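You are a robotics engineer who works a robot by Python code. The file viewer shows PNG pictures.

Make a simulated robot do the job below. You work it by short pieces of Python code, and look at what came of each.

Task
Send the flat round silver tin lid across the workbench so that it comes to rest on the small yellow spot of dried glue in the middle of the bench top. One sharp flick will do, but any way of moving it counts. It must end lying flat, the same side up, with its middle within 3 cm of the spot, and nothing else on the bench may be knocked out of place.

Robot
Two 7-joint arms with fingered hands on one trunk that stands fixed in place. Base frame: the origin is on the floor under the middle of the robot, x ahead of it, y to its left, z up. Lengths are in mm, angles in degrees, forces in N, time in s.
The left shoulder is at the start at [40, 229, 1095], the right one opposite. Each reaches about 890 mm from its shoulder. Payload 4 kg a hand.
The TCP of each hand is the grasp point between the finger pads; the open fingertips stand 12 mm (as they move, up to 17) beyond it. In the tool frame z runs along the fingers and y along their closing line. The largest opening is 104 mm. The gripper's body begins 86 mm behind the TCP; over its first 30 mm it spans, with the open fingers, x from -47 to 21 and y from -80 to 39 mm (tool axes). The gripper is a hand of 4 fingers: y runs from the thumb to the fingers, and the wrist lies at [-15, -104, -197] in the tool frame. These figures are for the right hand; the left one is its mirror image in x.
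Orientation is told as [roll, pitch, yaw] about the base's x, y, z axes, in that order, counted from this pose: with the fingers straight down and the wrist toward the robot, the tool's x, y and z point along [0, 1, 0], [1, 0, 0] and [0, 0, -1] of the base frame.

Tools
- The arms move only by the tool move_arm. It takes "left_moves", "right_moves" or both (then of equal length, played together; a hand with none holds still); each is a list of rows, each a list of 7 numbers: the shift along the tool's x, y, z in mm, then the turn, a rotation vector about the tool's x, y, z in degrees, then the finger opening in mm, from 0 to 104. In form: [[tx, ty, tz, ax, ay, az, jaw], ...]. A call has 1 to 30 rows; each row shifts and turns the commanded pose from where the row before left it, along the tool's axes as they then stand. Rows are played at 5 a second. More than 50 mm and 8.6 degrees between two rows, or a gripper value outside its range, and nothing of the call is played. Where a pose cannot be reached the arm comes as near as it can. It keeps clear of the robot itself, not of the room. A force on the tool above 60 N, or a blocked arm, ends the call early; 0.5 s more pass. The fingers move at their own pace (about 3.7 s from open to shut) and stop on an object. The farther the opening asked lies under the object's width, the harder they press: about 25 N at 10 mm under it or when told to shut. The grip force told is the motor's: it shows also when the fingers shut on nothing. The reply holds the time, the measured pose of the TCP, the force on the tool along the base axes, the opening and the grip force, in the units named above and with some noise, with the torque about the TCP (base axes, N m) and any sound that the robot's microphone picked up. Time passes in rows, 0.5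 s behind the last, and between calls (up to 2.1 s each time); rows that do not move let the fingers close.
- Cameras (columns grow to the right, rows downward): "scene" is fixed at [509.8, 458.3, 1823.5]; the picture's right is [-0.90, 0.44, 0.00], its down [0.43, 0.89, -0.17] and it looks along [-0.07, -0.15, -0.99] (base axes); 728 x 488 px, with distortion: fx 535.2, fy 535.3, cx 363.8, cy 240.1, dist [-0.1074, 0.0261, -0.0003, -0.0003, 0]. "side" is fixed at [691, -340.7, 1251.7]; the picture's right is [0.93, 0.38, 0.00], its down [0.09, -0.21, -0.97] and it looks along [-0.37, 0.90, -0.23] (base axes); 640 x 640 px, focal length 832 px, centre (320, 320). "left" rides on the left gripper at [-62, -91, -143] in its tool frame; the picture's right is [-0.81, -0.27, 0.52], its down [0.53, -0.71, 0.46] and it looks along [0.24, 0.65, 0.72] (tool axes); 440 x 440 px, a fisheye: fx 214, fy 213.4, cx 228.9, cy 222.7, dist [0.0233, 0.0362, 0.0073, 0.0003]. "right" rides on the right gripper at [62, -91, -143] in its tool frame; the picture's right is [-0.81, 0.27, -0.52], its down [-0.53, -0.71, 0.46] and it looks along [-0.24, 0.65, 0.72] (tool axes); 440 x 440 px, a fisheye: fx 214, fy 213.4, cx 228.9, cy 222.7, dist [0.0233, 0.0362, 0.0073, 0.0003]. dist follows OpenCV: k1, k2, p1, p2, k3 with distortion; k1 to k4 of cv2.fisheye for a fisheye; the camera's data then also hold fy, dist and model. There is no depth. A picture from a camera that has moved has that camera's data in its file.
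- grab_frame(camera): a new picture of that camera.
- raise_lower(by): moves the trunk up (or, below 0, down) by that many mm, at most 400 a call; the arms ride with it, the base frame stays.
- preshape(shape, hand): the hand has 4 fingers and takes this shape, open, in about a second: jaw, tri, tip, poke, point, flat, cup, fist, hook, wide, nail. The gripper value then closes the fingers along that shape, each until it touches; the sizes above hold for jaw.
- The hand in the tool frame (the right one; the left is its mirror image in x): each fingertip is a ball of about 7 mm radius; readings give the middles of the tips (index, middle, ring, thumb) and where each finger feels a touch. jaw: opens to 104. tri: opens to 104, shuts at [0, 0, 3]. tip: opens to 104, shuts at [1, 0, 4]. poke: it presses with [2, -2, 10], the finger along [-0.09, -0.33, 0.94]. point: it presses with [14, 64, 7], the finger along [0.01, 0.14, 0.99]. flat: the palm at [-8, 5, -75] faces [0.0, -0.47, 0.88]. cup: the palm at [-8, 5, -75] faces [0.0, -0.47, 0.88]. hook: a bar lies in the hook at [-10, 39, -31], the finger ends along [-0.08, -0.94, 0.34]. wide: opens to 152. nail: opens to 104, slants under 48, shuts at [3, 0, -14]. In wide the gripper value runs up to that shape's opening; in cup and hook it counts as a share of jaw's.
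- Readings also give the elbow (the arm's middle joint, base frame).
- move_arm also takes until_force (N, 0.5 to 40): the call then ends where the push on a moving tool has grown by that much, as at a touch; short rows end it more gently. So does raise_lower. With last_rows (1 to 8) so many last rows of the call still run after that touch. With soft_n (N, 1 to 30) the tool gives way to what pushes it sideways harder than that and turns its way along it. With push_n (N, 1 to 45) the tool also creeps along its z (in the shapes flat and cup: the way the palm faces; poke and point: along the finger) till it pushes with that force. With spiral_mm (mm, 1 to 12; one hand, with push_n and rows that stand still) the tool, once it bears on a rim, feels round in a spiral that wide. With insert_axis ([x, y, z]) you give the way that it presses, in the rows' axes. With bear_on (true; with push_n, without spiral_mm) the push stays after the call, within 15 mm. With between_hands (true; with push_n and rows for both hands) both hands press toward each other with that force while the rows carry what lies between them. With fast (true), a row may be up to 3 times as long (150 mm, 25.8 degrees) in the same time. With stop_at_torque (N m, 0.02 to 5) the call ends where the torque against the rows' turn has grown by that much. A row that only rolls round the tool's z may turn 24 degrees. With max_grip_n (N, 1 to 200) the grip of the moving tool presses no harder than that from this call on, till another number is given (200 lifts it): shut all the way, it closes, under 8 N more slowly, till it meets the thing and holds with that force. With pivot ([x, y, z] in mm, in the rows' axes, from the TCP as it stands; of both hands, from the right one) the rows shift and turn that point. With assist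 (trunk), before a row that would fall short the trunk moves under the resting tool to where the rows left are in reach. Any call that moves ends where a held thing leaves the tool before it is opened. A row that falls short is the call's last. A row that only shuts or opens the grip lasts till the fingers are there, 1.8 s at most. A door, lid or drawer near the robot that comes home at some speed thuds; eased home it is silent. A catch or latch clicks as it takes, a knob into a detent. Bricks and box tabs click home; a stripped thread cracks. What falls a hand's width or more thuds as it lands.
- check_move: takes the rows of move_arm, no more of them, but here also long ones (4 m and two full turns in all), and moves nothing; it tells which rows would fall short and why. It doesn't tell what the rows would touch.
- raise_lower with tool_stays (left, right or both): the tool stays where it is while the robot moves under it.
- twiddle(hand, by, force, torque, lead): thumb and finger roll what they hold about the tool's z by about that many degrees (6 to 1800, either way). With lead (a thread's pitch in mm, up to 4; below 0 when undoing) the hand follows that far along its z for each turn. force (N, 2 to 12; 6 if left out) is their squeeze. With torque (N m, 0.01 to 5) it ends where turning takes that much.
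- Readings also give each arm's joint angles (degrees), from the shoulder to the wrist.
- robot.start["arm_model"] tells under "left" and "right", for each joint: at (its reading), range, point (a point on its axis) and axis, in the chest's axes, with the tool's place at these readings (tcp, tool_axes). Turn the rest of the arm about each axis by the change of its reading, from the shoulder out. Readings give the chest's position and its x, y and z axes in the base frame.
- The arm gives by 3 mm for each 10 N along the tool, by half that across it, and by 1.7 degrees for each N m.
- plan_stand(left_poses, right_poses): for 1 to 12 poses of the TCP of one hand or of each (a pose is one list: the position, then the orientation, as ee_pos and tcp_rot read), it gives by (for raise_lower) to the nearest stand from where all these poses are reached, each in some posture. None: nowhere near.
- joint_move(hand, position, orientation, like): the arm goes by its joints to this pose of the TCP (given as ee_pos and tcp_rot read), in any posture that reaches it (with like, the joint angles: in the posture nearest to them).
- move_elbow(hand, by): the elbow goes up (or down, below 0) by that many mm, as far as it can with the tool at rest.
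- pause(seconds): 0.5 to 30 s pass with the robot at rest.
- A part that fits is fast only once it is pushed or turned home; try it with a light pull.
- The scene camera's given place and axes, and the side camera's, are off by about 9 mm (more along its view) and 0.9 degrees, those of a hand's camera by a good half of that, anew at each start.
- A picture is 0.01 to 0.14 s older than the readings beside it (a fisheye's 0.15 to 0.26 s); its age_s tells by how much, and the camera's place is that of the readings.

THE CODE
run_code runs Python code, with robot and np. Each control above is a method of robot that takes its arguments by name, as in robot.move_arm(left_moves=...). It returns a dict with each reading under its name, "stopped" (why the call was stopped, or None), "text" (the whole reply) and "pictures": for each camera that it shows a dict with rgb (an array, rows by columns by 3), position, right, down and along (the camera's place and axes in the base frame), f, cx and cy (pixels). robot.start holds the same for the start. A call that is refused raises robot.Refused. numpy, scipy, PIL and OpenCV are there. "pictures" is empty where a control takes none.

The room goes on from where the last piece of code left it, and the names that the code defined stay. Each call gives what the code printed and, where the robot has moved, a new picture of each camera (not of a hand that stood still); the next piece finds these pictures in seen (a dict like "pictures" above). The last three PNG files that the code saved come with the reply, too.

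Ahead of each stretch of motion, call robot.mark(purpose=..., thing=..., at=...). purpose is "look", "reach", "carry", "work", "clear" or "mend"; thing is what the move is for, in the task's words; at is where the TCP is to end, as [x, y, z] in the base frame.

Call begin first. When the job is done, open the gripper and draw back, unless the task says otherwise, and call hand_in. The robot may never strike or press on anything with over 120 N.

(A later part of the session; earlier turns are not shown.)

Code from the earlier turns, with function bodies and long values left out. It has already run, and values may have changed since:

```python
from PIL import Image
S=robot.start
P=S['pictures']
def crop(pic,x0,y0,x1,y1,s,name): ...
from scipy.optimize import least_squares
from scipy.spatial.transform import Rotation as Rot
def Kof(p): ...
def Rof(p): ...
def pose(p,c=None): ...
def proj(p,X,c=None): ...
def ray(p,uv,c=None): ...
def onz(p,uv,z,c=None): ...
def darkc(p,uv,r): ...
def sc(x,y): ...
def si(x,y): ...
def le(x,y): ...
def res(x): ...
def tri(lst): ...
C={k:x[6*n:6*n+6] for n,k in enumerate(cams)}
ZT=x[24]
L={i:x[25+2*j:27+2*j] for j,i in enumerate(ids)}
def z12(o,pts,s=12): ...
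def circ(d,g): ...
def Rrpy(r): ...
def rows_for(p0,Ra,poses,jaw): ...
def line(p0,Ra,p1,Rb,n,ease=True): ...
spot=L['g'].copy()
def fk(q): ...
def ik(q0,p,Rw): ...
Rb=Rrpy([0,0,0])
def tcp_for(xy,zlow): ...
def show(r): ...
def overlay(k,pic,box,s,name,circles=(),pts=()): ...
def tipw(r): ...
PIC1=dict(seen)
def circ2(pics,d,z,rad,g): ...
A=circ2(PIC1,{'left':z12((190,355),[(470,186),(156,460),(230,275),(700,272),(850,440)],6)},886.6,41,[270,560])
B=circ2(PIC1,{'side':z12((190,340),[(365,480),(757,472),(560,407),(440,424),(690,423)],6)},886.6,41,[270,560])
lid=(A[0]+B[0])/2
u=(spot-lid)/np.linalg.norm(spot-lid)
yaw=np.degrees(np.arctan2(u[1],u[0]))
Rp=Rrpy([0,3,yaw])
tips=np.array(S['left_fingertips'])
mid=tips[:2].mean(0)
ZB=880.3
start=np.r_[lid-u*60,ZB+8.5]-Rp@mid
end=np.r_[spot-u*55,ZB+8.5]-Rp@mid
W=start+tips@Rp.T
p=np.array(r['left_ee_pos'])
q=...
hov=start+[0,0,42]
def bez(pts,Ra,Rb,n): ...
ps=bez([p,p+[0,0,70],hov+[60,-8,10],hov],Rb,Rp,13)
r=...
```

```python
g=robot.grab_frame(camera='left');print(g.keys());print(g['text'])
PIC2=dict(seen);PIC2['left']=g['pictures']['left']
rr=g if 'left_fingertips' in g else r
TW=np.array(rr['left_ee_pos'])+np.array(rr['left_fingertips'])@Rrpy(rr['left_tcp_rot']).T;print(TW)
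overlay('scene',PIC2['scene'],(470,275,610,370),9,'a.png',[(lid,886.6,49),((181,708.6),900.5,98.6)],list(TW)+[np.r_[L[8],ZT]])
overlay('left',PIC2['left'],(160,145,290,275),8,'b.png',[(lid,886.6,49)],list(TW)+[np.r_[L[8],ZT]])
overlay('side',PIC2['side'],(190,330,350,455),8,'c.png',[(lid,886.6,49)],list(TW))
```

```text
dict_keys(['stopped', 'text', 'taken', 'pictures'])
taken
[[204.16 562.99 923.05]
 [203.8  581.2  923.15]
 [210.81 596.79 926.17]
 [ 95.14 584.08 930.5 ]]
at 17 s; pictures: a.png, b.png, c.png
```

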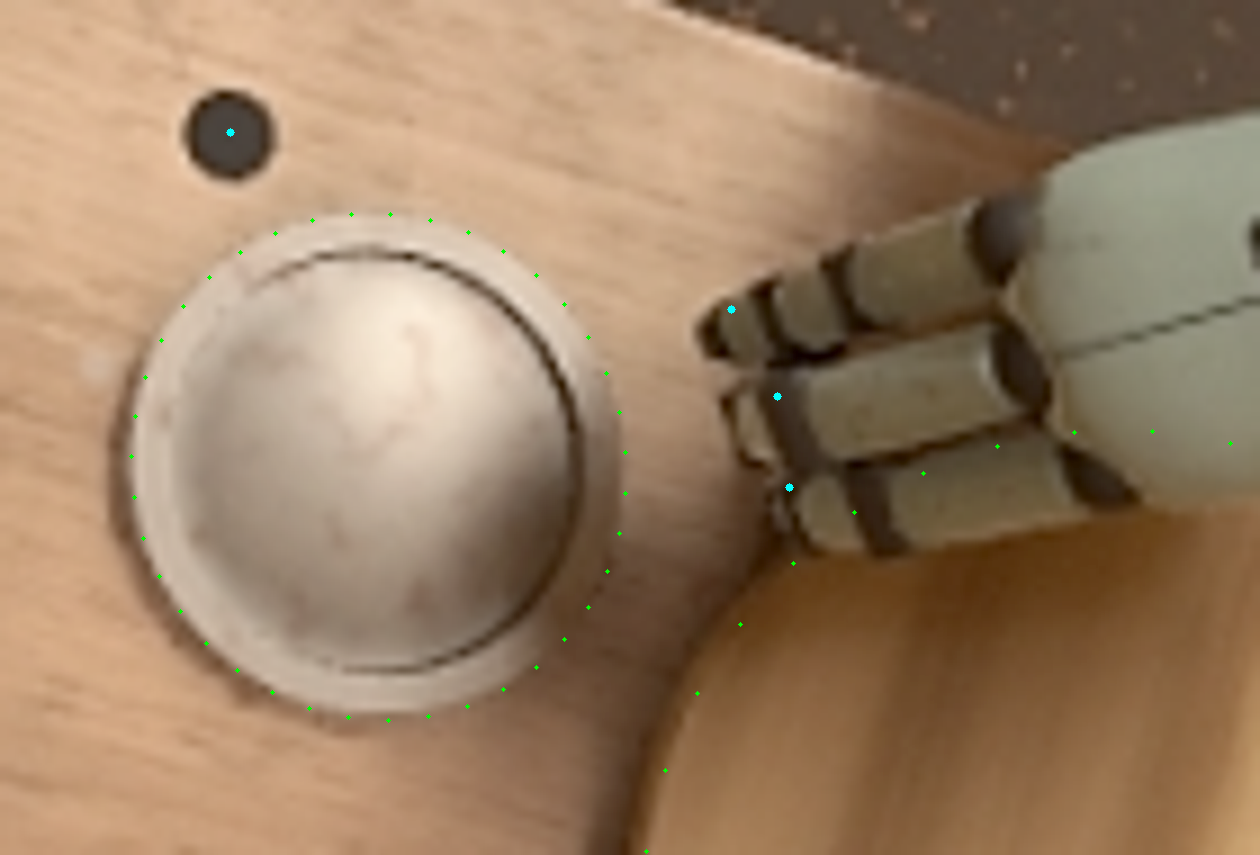

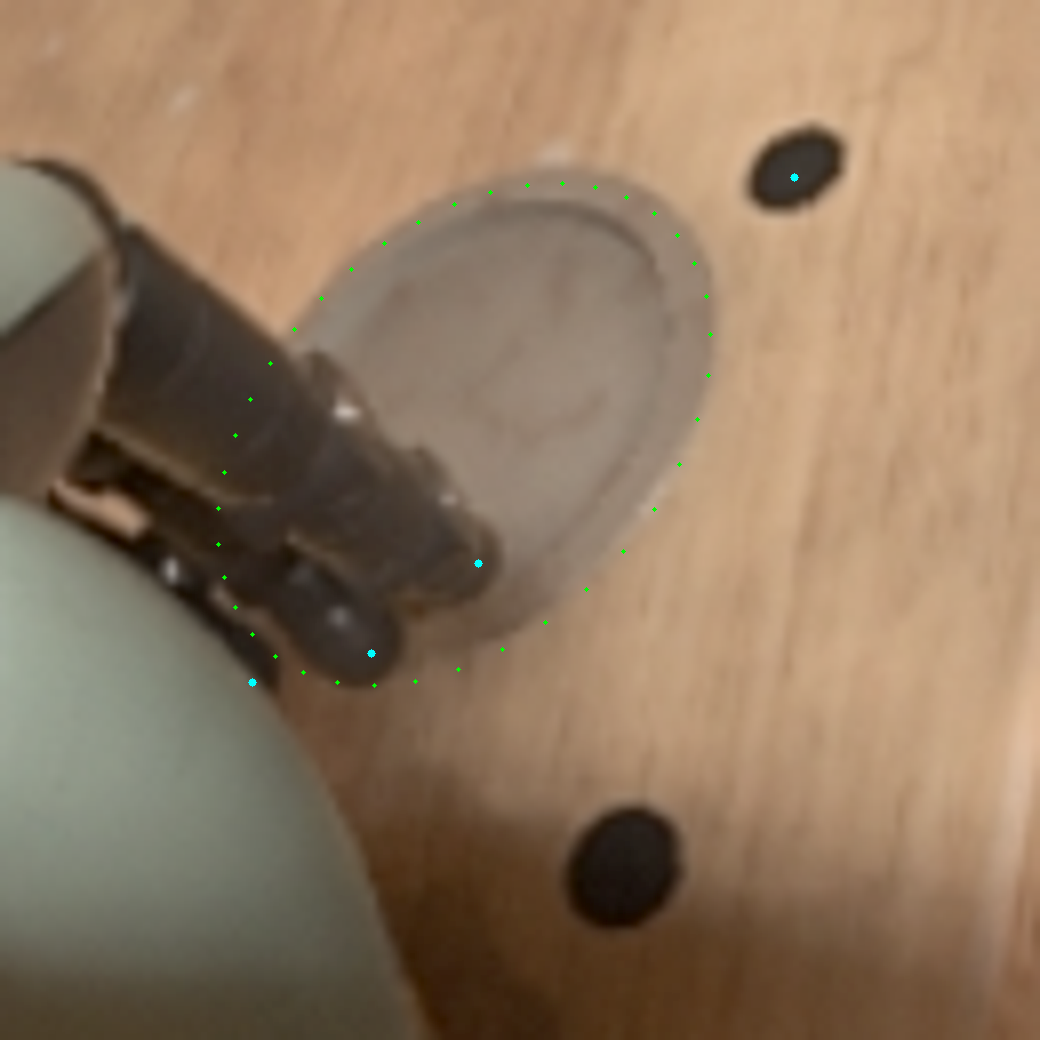

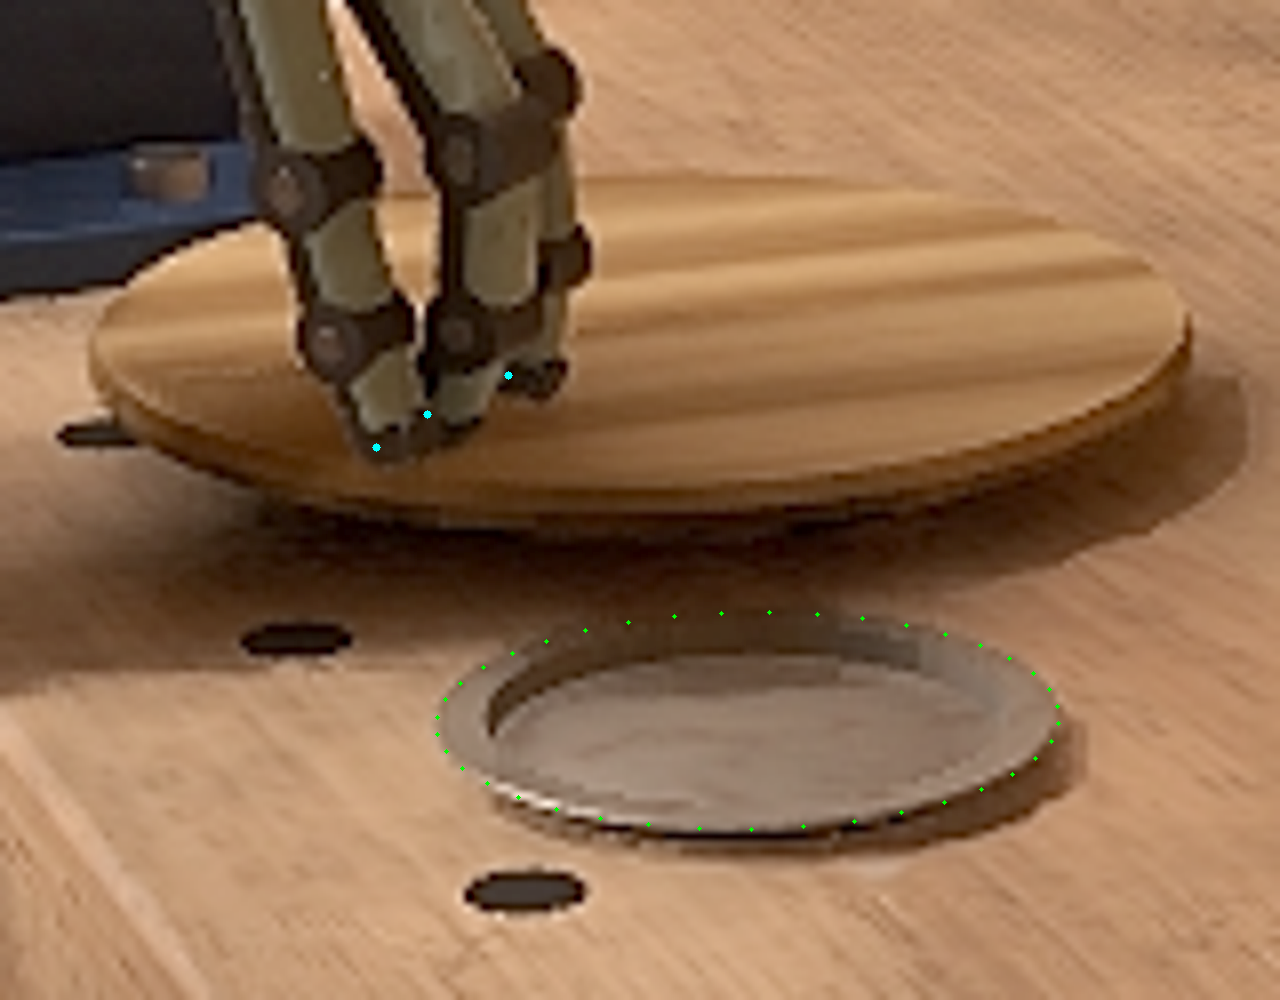

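```python
p=np.array(r['left_ee_pos']);robot.mark(purpose='reach',thing='silver tin lid',at=[float(v) for v in start])
f=np.cumsum([5,5,5,5,5,3,2,1.5,1.5,1.5]);f=f/f[-1]
r=robot.move_arm(left_moves=rows_for(p,Rp,[(p+(start-p)*s,Rp) for s in f],104),until_force=3);show(r)
def tipsw(r): return np.array(r['left_ee_pos'])+np.array(r['left_fingertips'])@Rrpy(r['left_tcp_rot']).T
TW=tipsw(r);print(TW)
def G(k): return robot.grab_frame(camera=k)['pictures'][k]
overlay('scene',G('scene'),(470,275,610,370),8,'a.png',[(lid,886.6,49)],list(TW))
overlay('left',G('left'),(150,125,290,265),7,'b.png',[(lid,886.6,49)],list(TW))
overlay('side',G('side'),(190,340,350,455),8,'c.png',[(lid,886.6,49)],list(TW))
```

```text
None {'time': 19.4, 'left_ee_pos': [149.5, 578.0, 894.9], 'left_tcp_rot': [0.2, 2.7, -7.7], 'left_force': [0.7, 0.0, 0.5], 'left_wrist_torque': [-0.03, -0.01, 0.01], 'left_opening': 98.2, 'left_grip_force': 0.1, 'left_shape': 'jaw', 'left_fingertips': [[-4.5, 54.1, 3.7], [12.0, 59.3, 3.8], [28.1, 60.2, 0.6], [0.4, -58.8, 1.6]], 'left_joint angles': [-38.9, 20.9, 74.0, 116.3, 75.1, -90.7, -46.9], 'left_elbow': [-148.4, 378.5, 990.0], "left joints allow a turn about the tool's z of": [170.0, -310.0], 'chest position': [16.3, 1.1, 1236.4]}
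[[202.28 566.34 888.64]
 [209.63 581.99 888.35]
 [212.83 597.79 891.56]
 [ 91.27 586.28 896.07]]
at 19 s; pictures: scene, left, side, a.png, b.png, c.png
```

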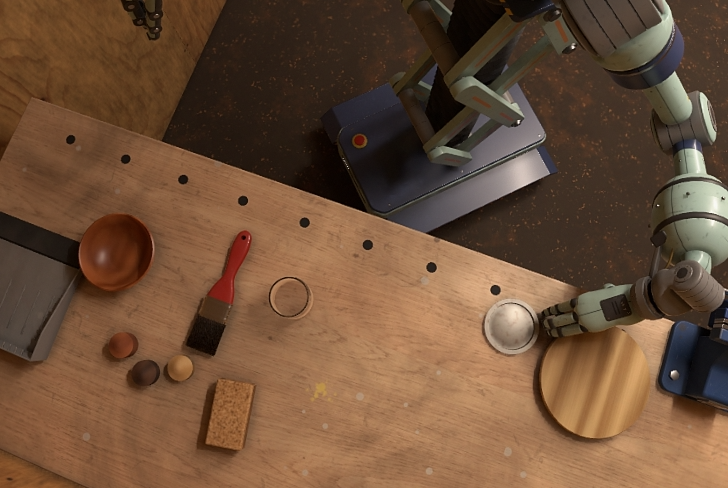

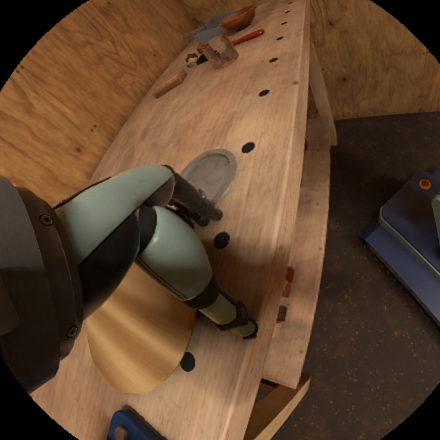

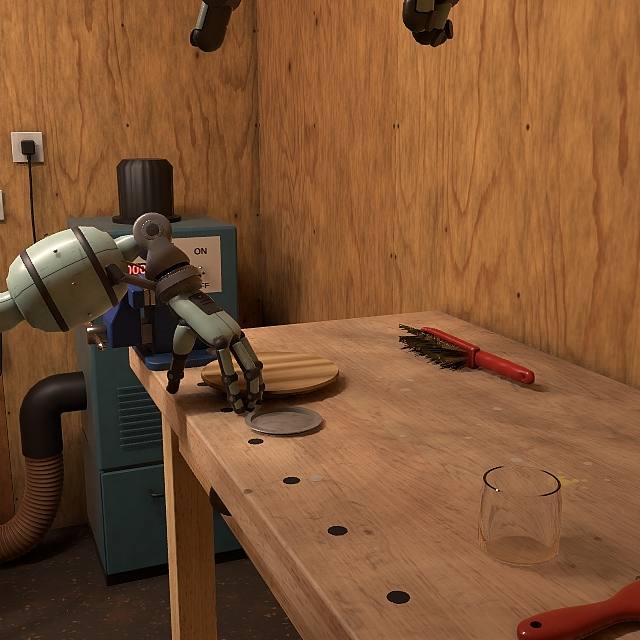

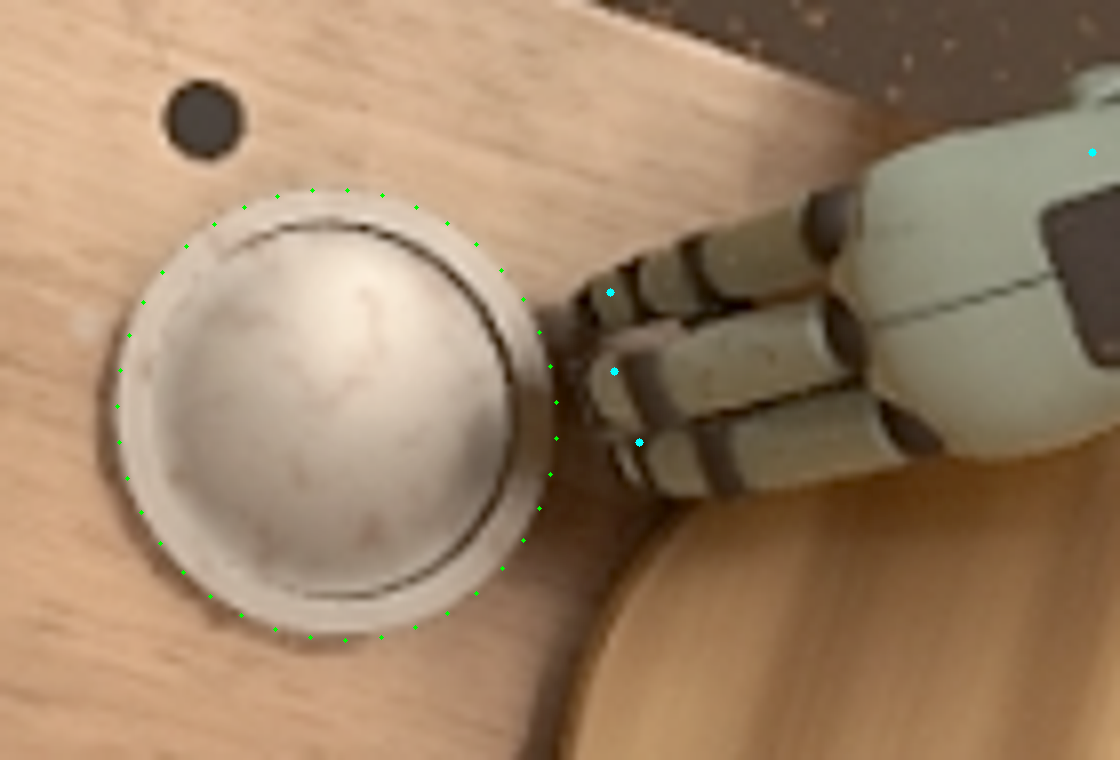

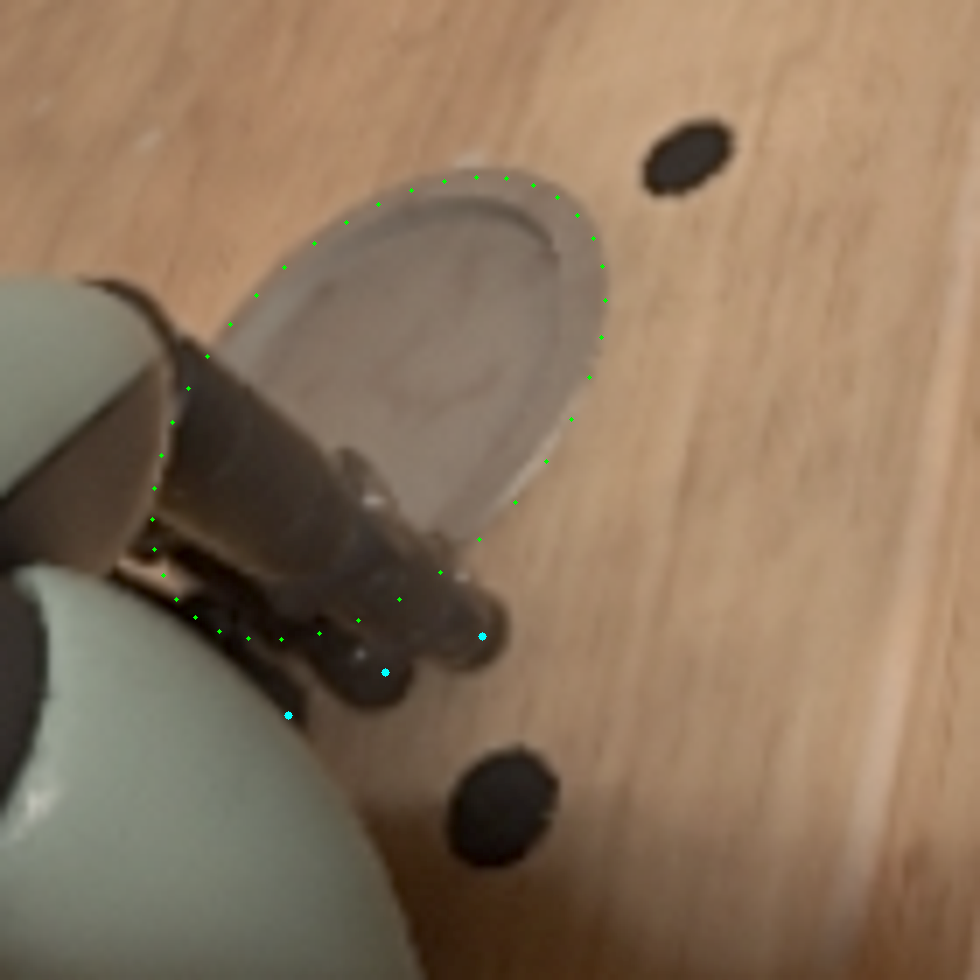

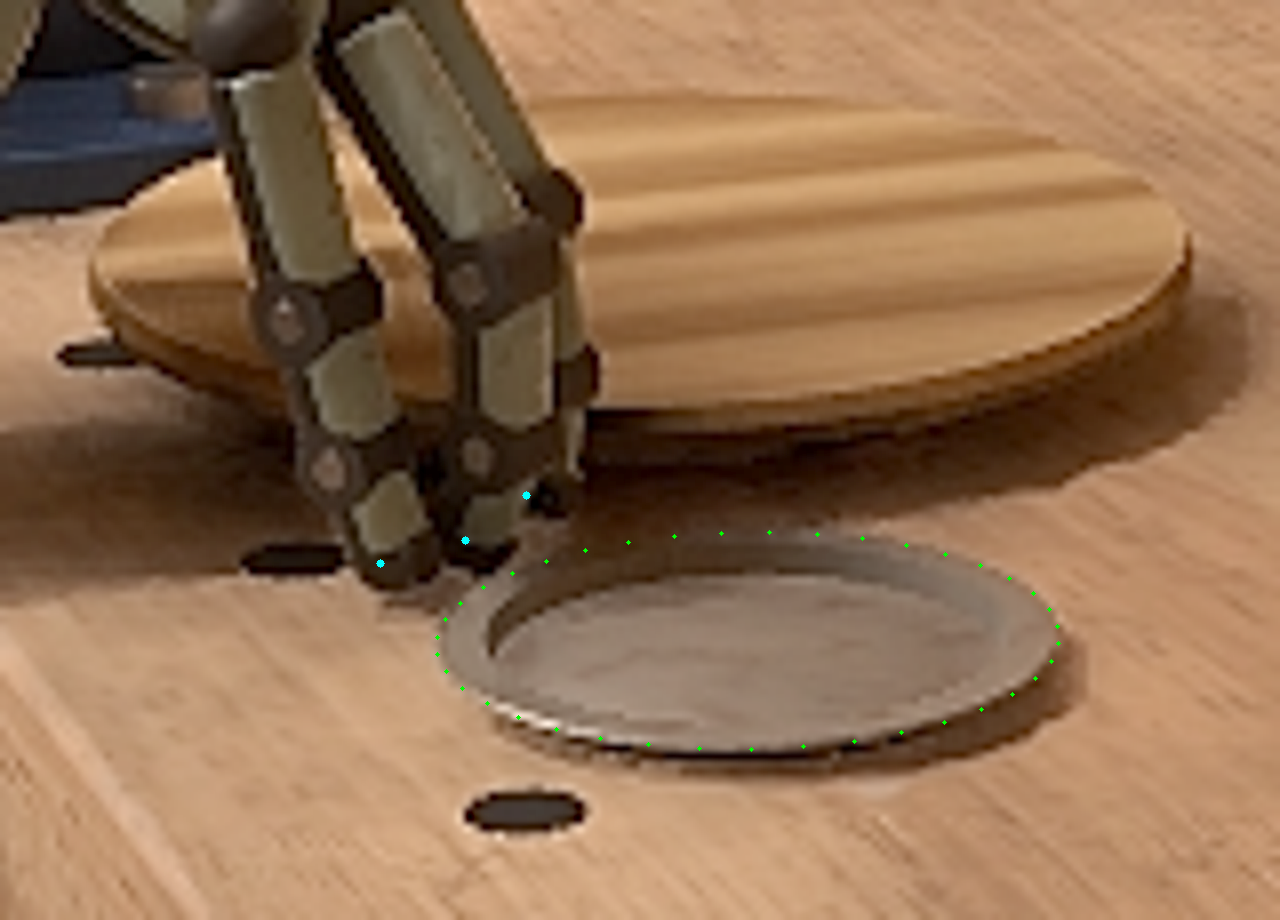

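```python
r=robot.pause(seconds=0.5);show(r);TW=tipsw(r);print(TW)
e=TW[1]-TW[0];print(np.degrees(np.arctan2(-e[0],e[1])))
```

```text
None {'time': 19.9, 'left_ee_pos': [149.6, 578.1, 894.9], 'left_tcp_rot': [0.2, 2.8, -7.7], 'left_force': [-0.6, 0.4, 0.0], 'left_mean force': [-0.09, 0.06, 0.14], 'left_wrist_torque': [0.02, 0.02, 0.02], 'left_opening': 98.2, 'left_grip_force': 0.0, 'left_shape': 'jaw', 'left_fingertips': [[-4.5, 54.1, 3.7], [12.0, 59.3, 3.8], [28.1, 60.2, 0.6], [0.4, -58.8, 1.6]], 'left_joint angles': [-38.9, 20.9, 74.0, 116.3, 75.1, -90.8, -46.8], 'left_elbow': [-148.4, 378.5, 990.0], 'chest position': [16.4, 1.1, 1236.4]}
[[202.37 566.44 888.55]
 [209.72 582.09 888.25]
 [212.93 597.9  891.46]
 [ 91.38 586.38 896.18]]
-25.165920873380355
at 20 s; pictures: scene, side
```

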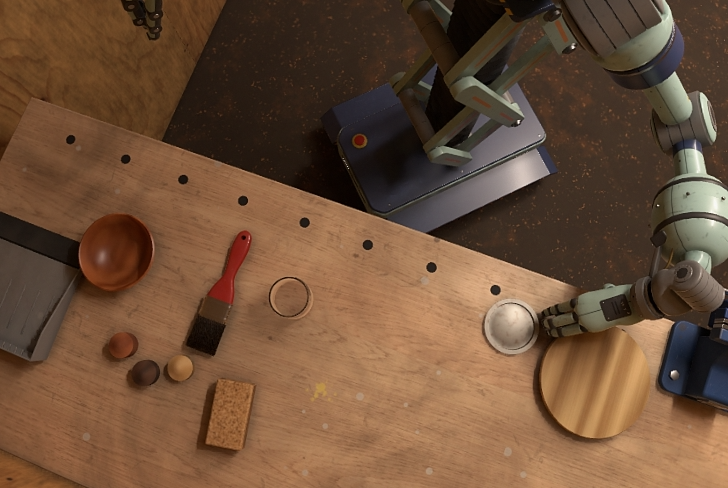

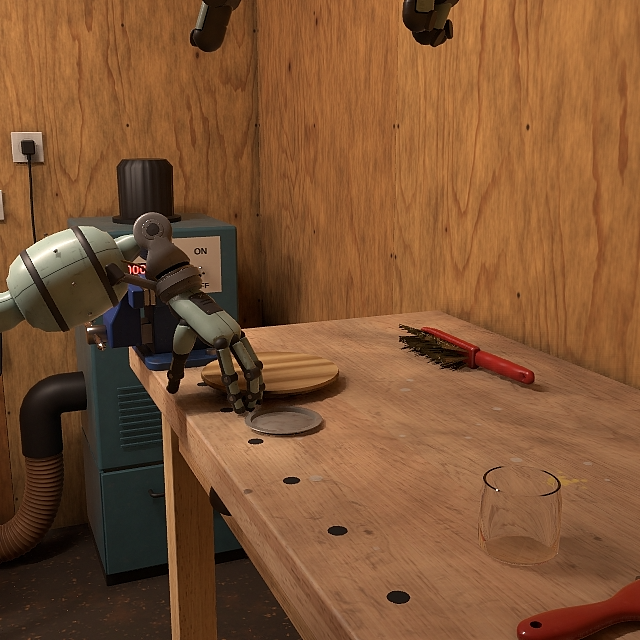

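```python
mid=np.array(r['left_fingertips'])[:2].mean(0);p=np.array(r['left_ee_pos']);m0=p+Rp@mid
Rq=Rrpy([0,3,yaw+17.2]);m1=np.r_[lid-u*55,m0[2]]
robot.mark(purpose='work',thing='silver tin lid',at=[float(v) for v in np.r_[spot-u*55,m0[2]]-Rq@mid])
ms=line(m0,Rp,m1,Rq,5,False);rots=line(m0,Rp,m1,Rq,5,True)
ms=[(m,Q) for (m,_),(_,Q) in zip(ms,rots)]+[(m1+np.r_[u,0]*s,Rq) for s in np.cumsum([4,6,8,10,10,10,10,10,8,4])]
ps=[(m-Q@mid,Q) for m,Q in ms]
r=robot.move_arm(left_moves=rows_for(p,Rp,ps,104));show(r);TW=tipsw(r);print(TW,ms[-1][0])
ex=lid+80*u
overlay('scene',G('scene'),(425,290,565,385),8,'a.png',[(ex,886.6,49)],list(TW))
overlay('left',G('left'),(150,125,290,265),7,'b.png',[(ex,886.6,49)],list(TW))
overlay('side',G('side'),(240,350,400,465),8,'c.png',[(ex,886.6,49)],list(TW))
```

```text
None {'time': 23.4, 'left_ee_pos': [239.5, 545.5, 896.0], 'left_tcp_rot': [0.2, 2.8, 9.2], 'left_force': [0.0, 0.1, 0.4], 'left_wrist_torque': [-0.02, 0.0, 0.0], 'left_opening': 98.2, 'left_grip_force': 0.0, 'left_shape': 'jaw', 'left_fingertips': [[-4.5, 54.1, 3.7], [12.0, 59.3, 3.8], [28.1, 60.2, 0.6], [0.4, -58.8, 1.6]], 'left_joint angles': [-29.3, 21.4, 61.5, 125.8, 55.3, -87.9, -19.3], 'left_elbow': [-101.0, 378.4, 958.5], "left joints allow a turn about the tool's z of": [190.0, -280.0], 'chest position': [16.5, 1.1, 1236.5]}
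[[293.38 549.68 889.65]
 [295.87 566.8  889.35]
 [294.34 582.85 892.56]
 [181.38 536.5  897.28]] [293.91 559.94 888.19]
at 23 s; pictures: scene, left, side, a.png, b.png, c.png
```

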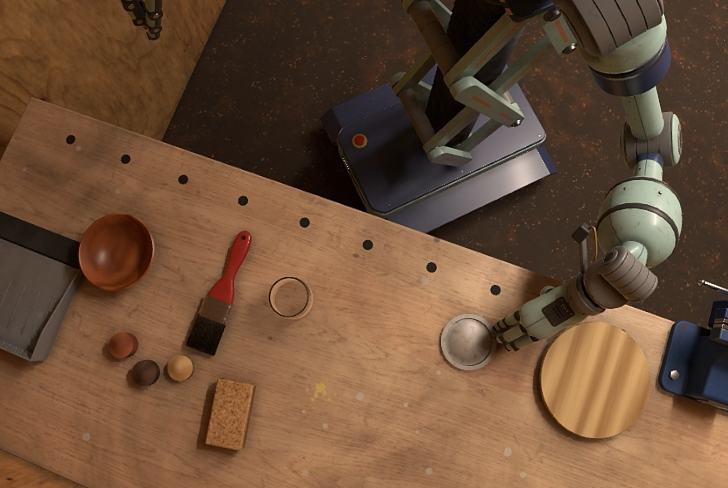

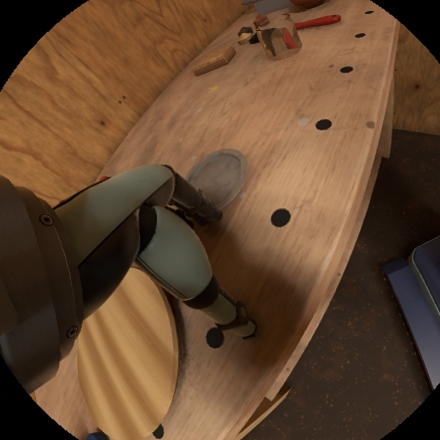

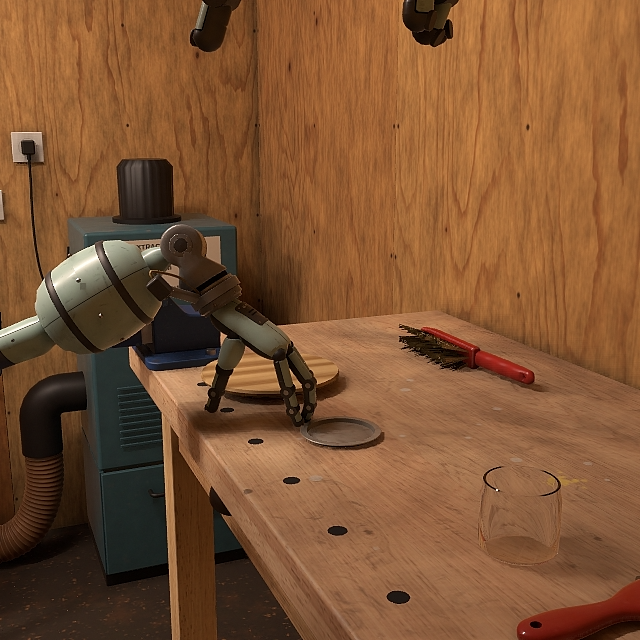

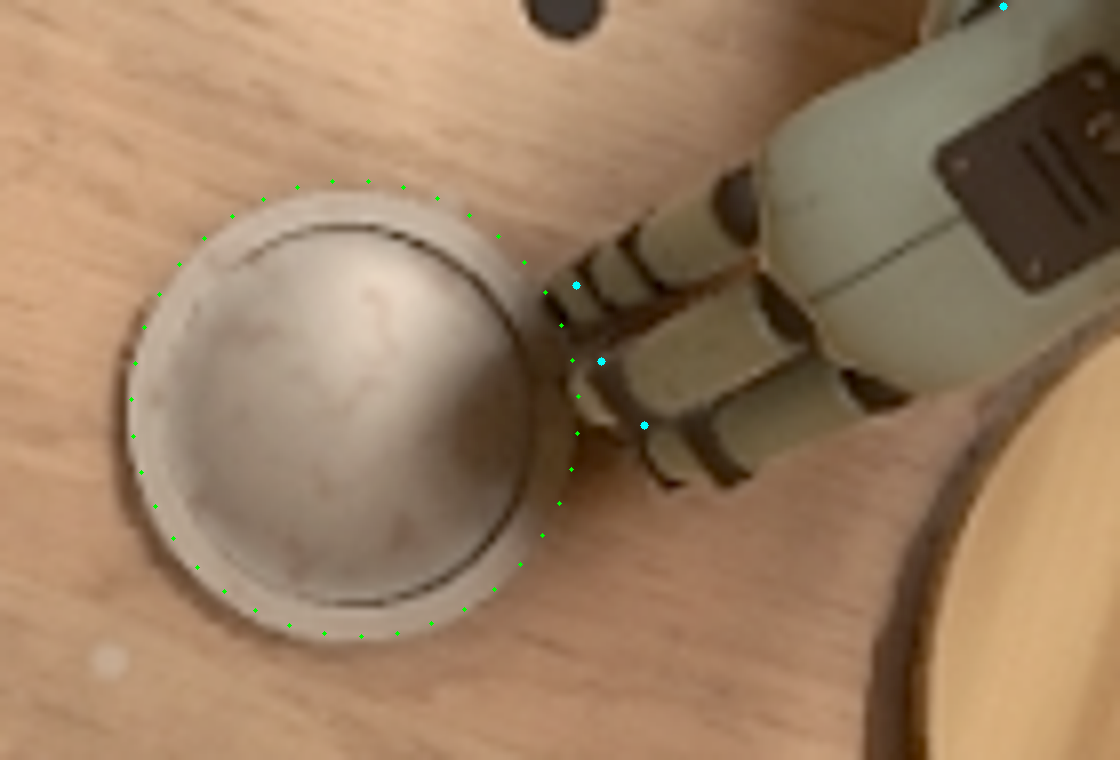

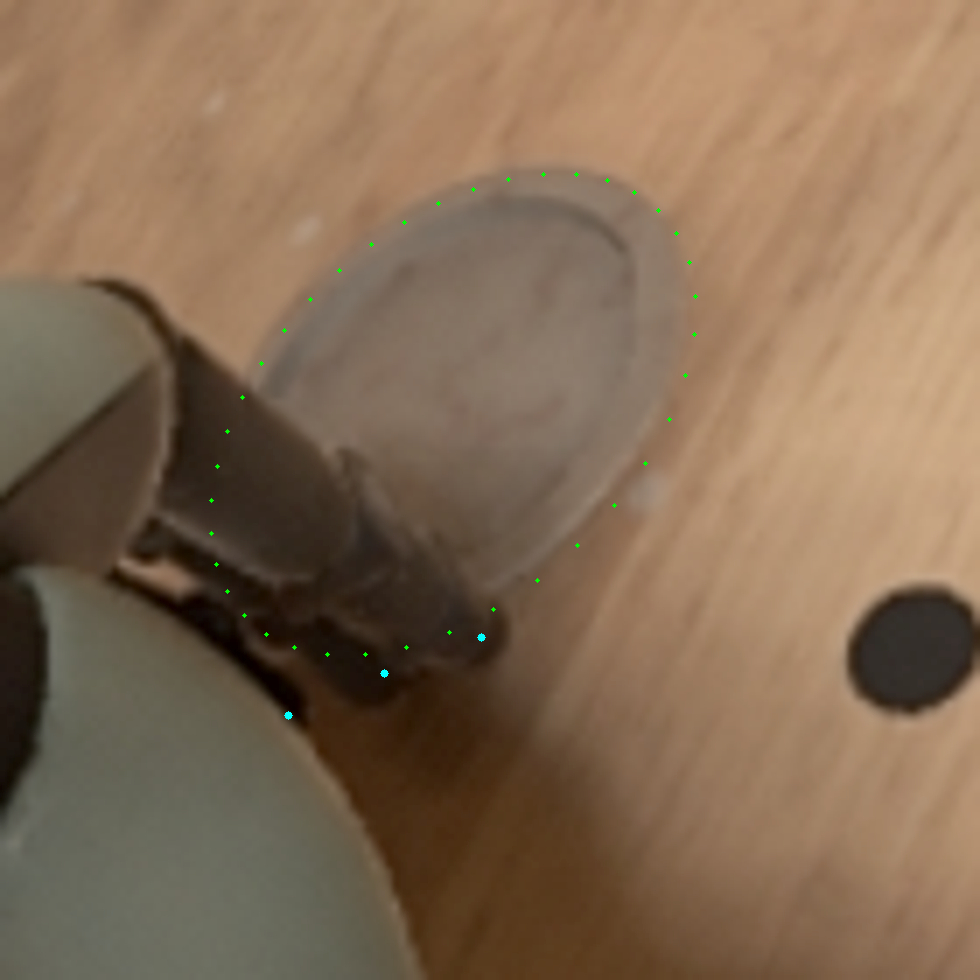

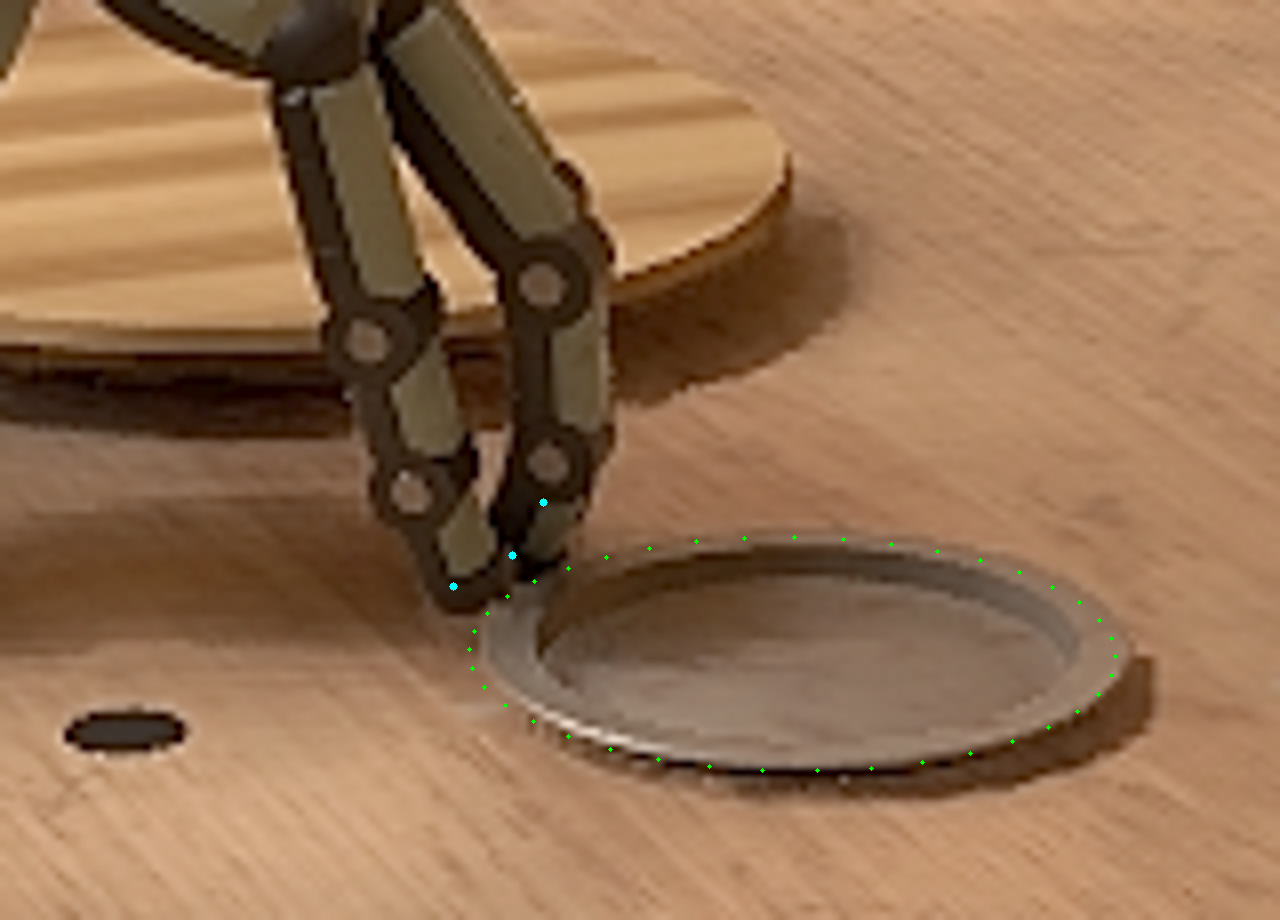

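```python
lidn=np.array([349.6,553.4]);u2=(spot-lidn)/np.linalg.norm(spot-lidn);print(np.linalg.norm(spot-lidn))
p=np.array(r['left_ee_pos']);cs=np.cumsum([4,8]+[12]*13+[8,4])
ps=[(p+np.r_[u2*s,-0.6*min(1,s/30)],Rq) for s in cs]
r=robot.move_arm(left_moves=rows_for(p,Rq,ps,104));show(r);TW=tipsw(r);print(TW)
ex=lidn+cs[-1]*u2;print(ex)
overlay('scene',G('scene'),(295,330,435,425),8,'a.png',[(ex,886.6,49)],list(TW)+[np.r_[spot,ZT]])
overlay('side',G('side'),(400,400,600,520),6,'c.png',[(ex,886.6,49)],list(TW)+[np.r_[spot,ZT]])
```

```text
269.0386691936801
None {'time': 27.0, 'left_ee_pos': [418.7, 523.0, 895.5], 'left_tcp_rot': [0.0, 2.5, 9.2], 'left_force': [0.5, -0.2, 0.7], 'left_wrist_torque': [0.0, -0.02, -0.03], 'left_opening': 98.3, 'left_grip_force': 0.1, 'left_shape': 'jaw', 'left_fingertips': [[-4.5, 54.1, 3.7], [12.0, 59.3, 3.8], [28.1, 60.2, 0.6], [0.4, -58.8, 1.6]], 'left_joint angles': [-5.2, 33.5, 33.4, 112.5, 40.0, -86.8, -4.4], 'left_elbow': [36.9, 435.8, 956.0], "left joints allow a turn about the tool's z of": [180.0, -230.0], 'chest position': [16.7, 1.1, 1236.6]}
[[472.61 527.17 889.44]
 [475.1  544.29 889.12]
 [473.55 560.35 892.27]
 [360.58 513.99 896.47]]
[527.78 527.88]
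at 27 s; pictures: scene, left, side, a.png, c.png
```

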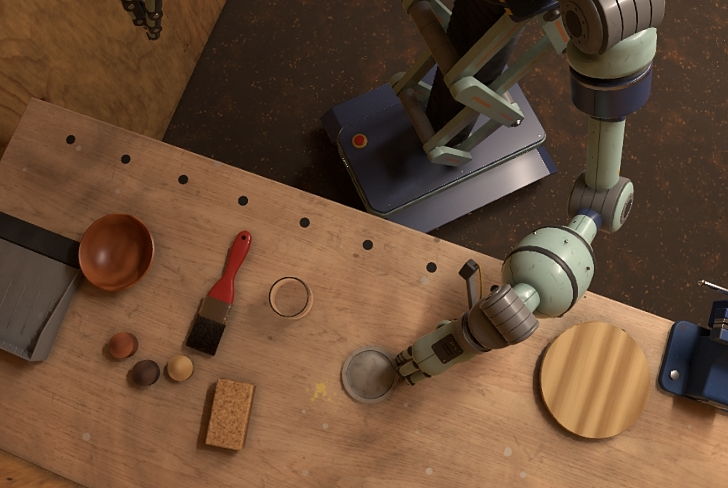

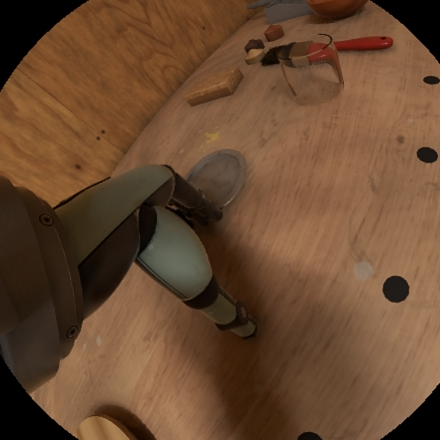

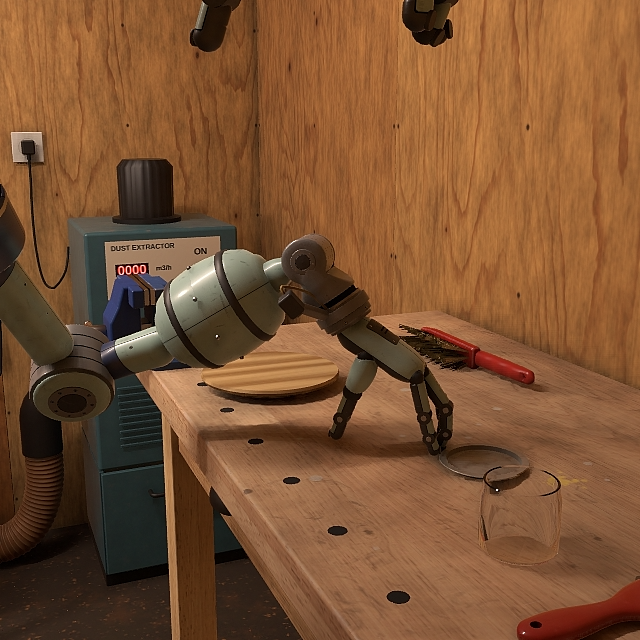

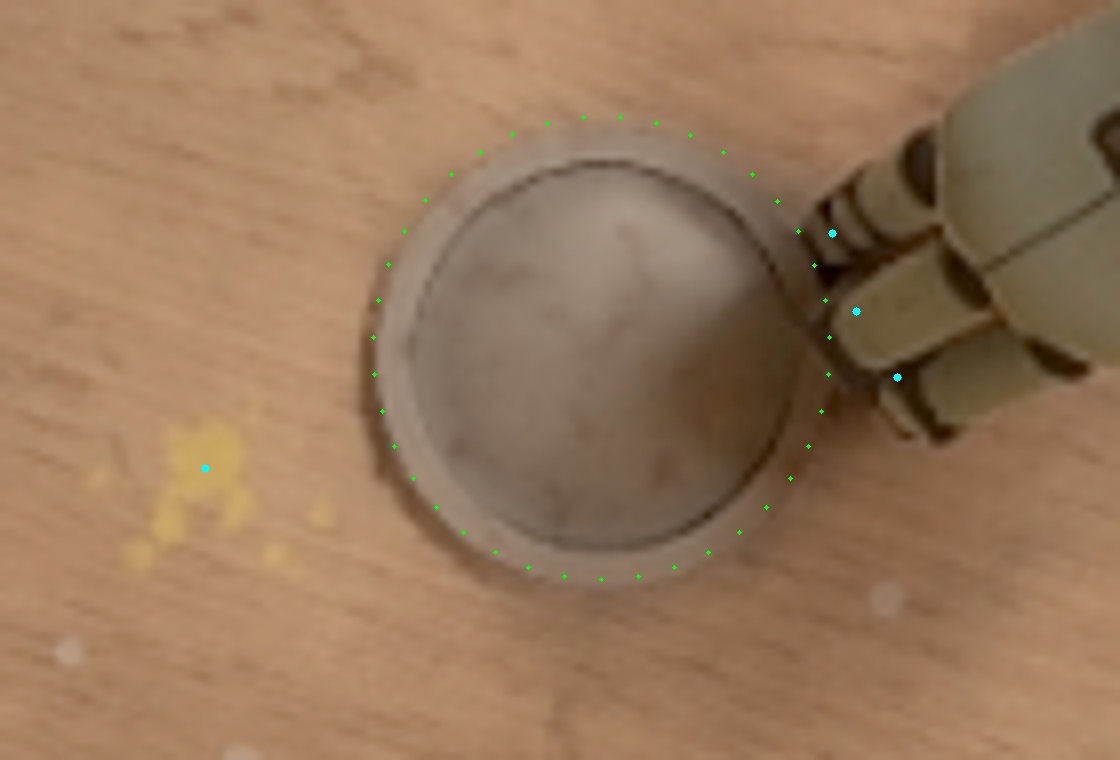

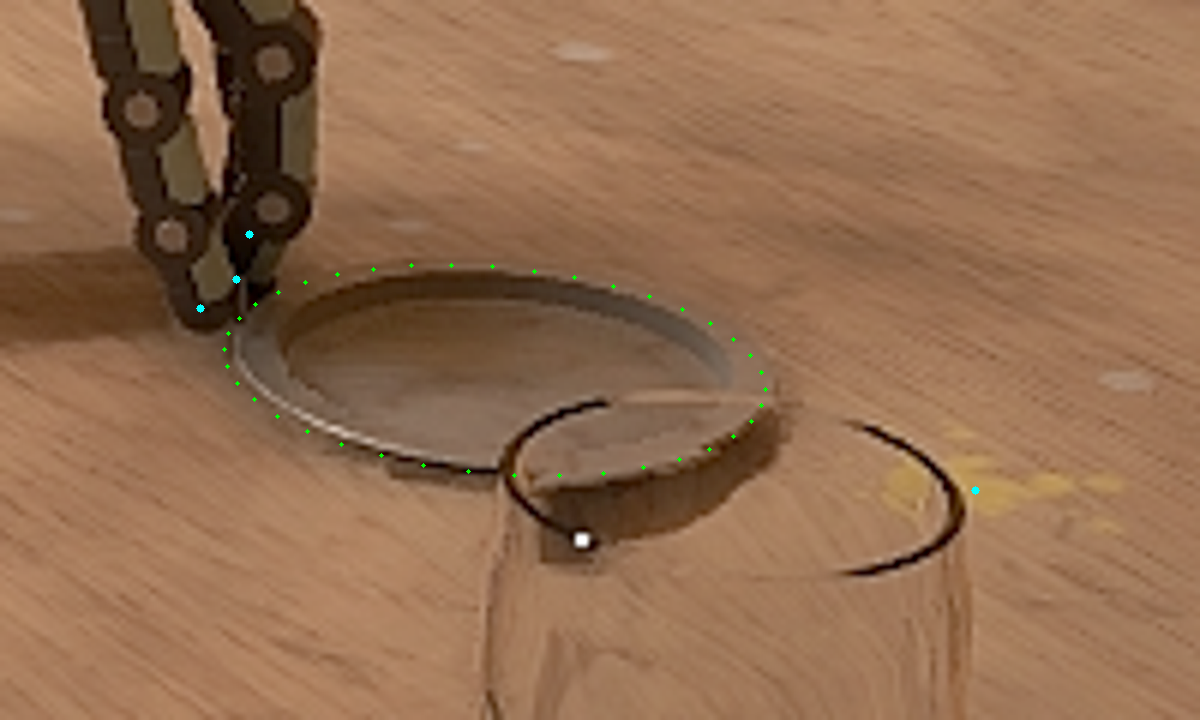

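```python
lidn=np.array([528.1,529.7]);d=spot-lidn
p=np.array(r['left_ee_pos']);cs=np.cumsum([4,8,12,12,12,12,12,9,5,3.]);cs/=cs[-1]
r=robot.move_arm(left_moves=rows_for(p,Rq,[(p+np.r_[d*s,0],Rq) for s in cs],104));show(r);TW=tipsw(r);print(TW)
overlay('scene',G('scene'),(260,340,400,435),8,'a.png',[(spot,886.6,49)],[np.r_[spot,ZT]])
```

```text
None {'time': 29.4, 'left_ee_pos': [505.0, 505.8, 898.1], 'left_tcp_rot': [0.0, 2.5, 9.2], 'left_force': [0.2, 0.8, 0.7], 'left_wrist_torque': [-0.02, -0.03, -0.02], 'left_opening': 98.3, 'left_grip_force': 0.1, 'left_shape': 'jaw', 'left_fingertips': [[-4.5, 54.1, 3.7], [12.0, 59.3, 3.8], [28.1, 60.2, 0.6], [0.4, -58.8, 1.6]], 'left_joint angles': [9.9, 35.2, 19.7, 100.7, 34.4, -84.6, -1.4], 'left_elbow': [114.0, 437.2, 969.7], "left joints allow a turn about the tool's z of": [120.0, -180.0], 'chest position': [17.0, -1.1, 1235.7]}
[[558.91 509.97 892.04]
 [561.4  527.09 891.72]
 [559.85 543.15 894.87]
 [446.88 496.79 899.07]]
at 29 s; pictures: scene, left, side, a.png
```

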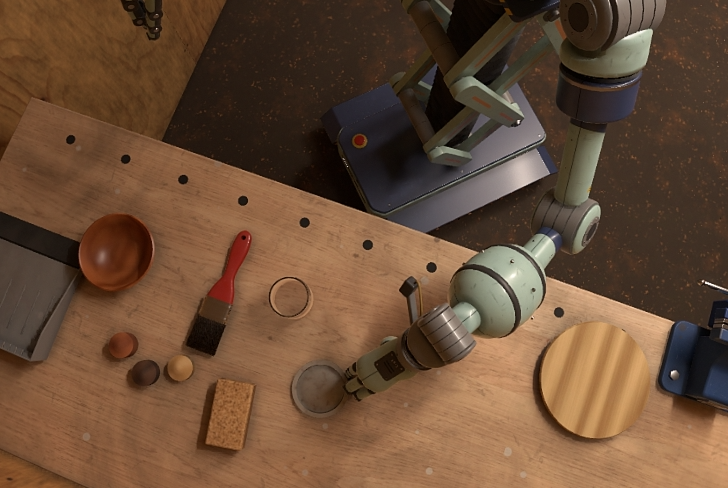

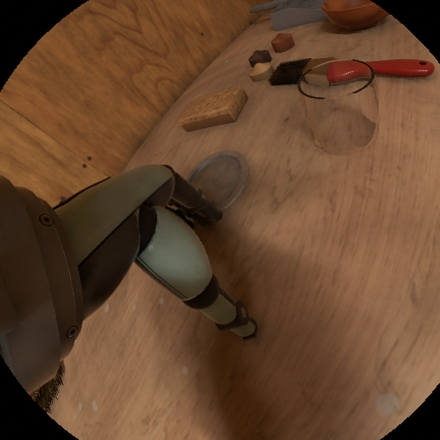

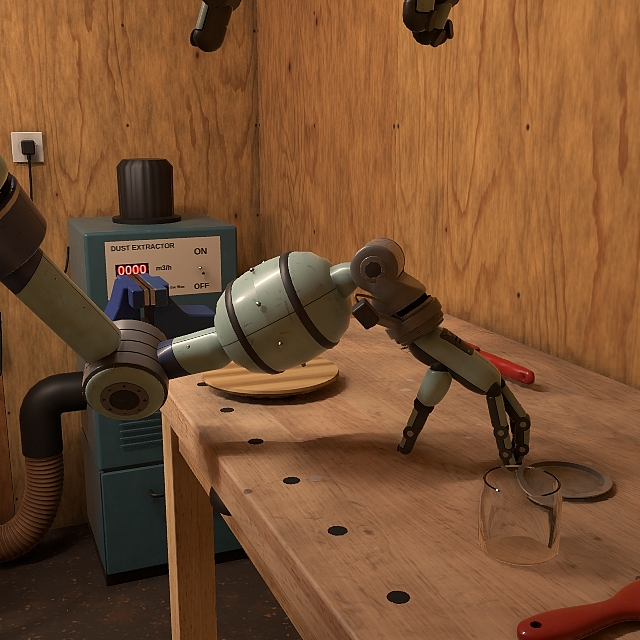

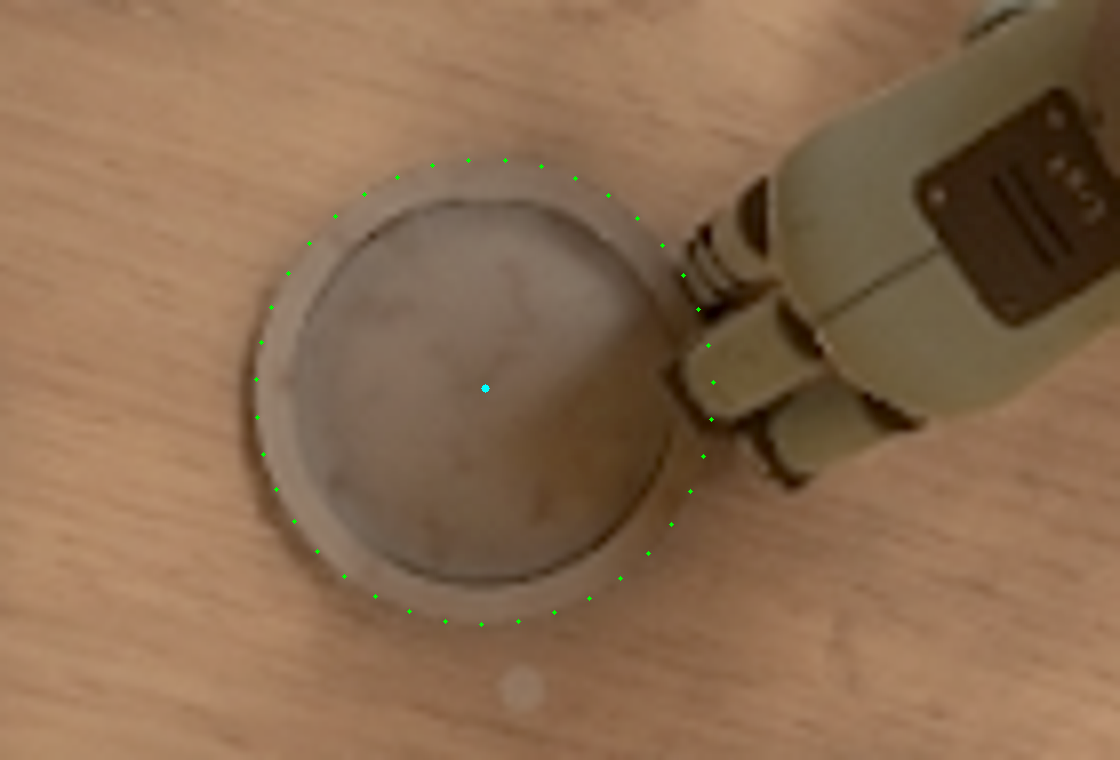

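```python
p=np.array(r['left_ee_pos']);fin=p+[-90,0,140]
robot.mark(purpose='clear',thing='silver tin lid',at=[float(v) for v in fin])
r=robot.move_arm(left_moves=rows_for(p,Rq,bez([p,p+[-40,4,30],fin],Rq,Rq,8),104));show(r)
F={'scene':G('scene'),'side':G('side')}
overlay('scene',F['scene'],(260,340,400,435),8,'a.png',[(spot,886.6,49)],[np.r_[spot,ZT]])
overlay('side',F['side'],(480,430,640,530),7,'b.png',[(spot,886.6,49)])
Image.fromarray(np.clip(3*np.abs(F['scene']['rgb'].astype(int)-P['scene']['rgb']),0,255).astype(np.uint8)).save('c.png')
```

```text
None {'time': 32.1, 'left_ee_pos': [413.7, 506.8, 1037.0], 'left_tcp_rot': [0.0, 2.5, 9.2], 'left_force': [0.2, 0.5, -0.4], 'left_wrist_torque': [-0.02, 0.01, 0.0], 'left_opening': 98.3, 'left_grip_force': 0.2, 'left_shape': 'jaw', 'left_fingertips': [[-4.5, 54.1, 3.7], [12.0, 59.3, 3.8], [28.1, 60.2, 0.6], [0.4, -58.8, 1.6]], 'left_joint angles': [2.9, 47.7, 34.9, 120.7, 51.8, -103.3, 9.1], 'left_elbow': [74.4, 494.1, 1014.8], "left joints allow a turn about the tool's z of": [120.0, -60.0], 'chest position': [16.9, -1.1, 1235.5]}
at 32 s; pictures: scene, left, side, a.png, b.png, c.png
```

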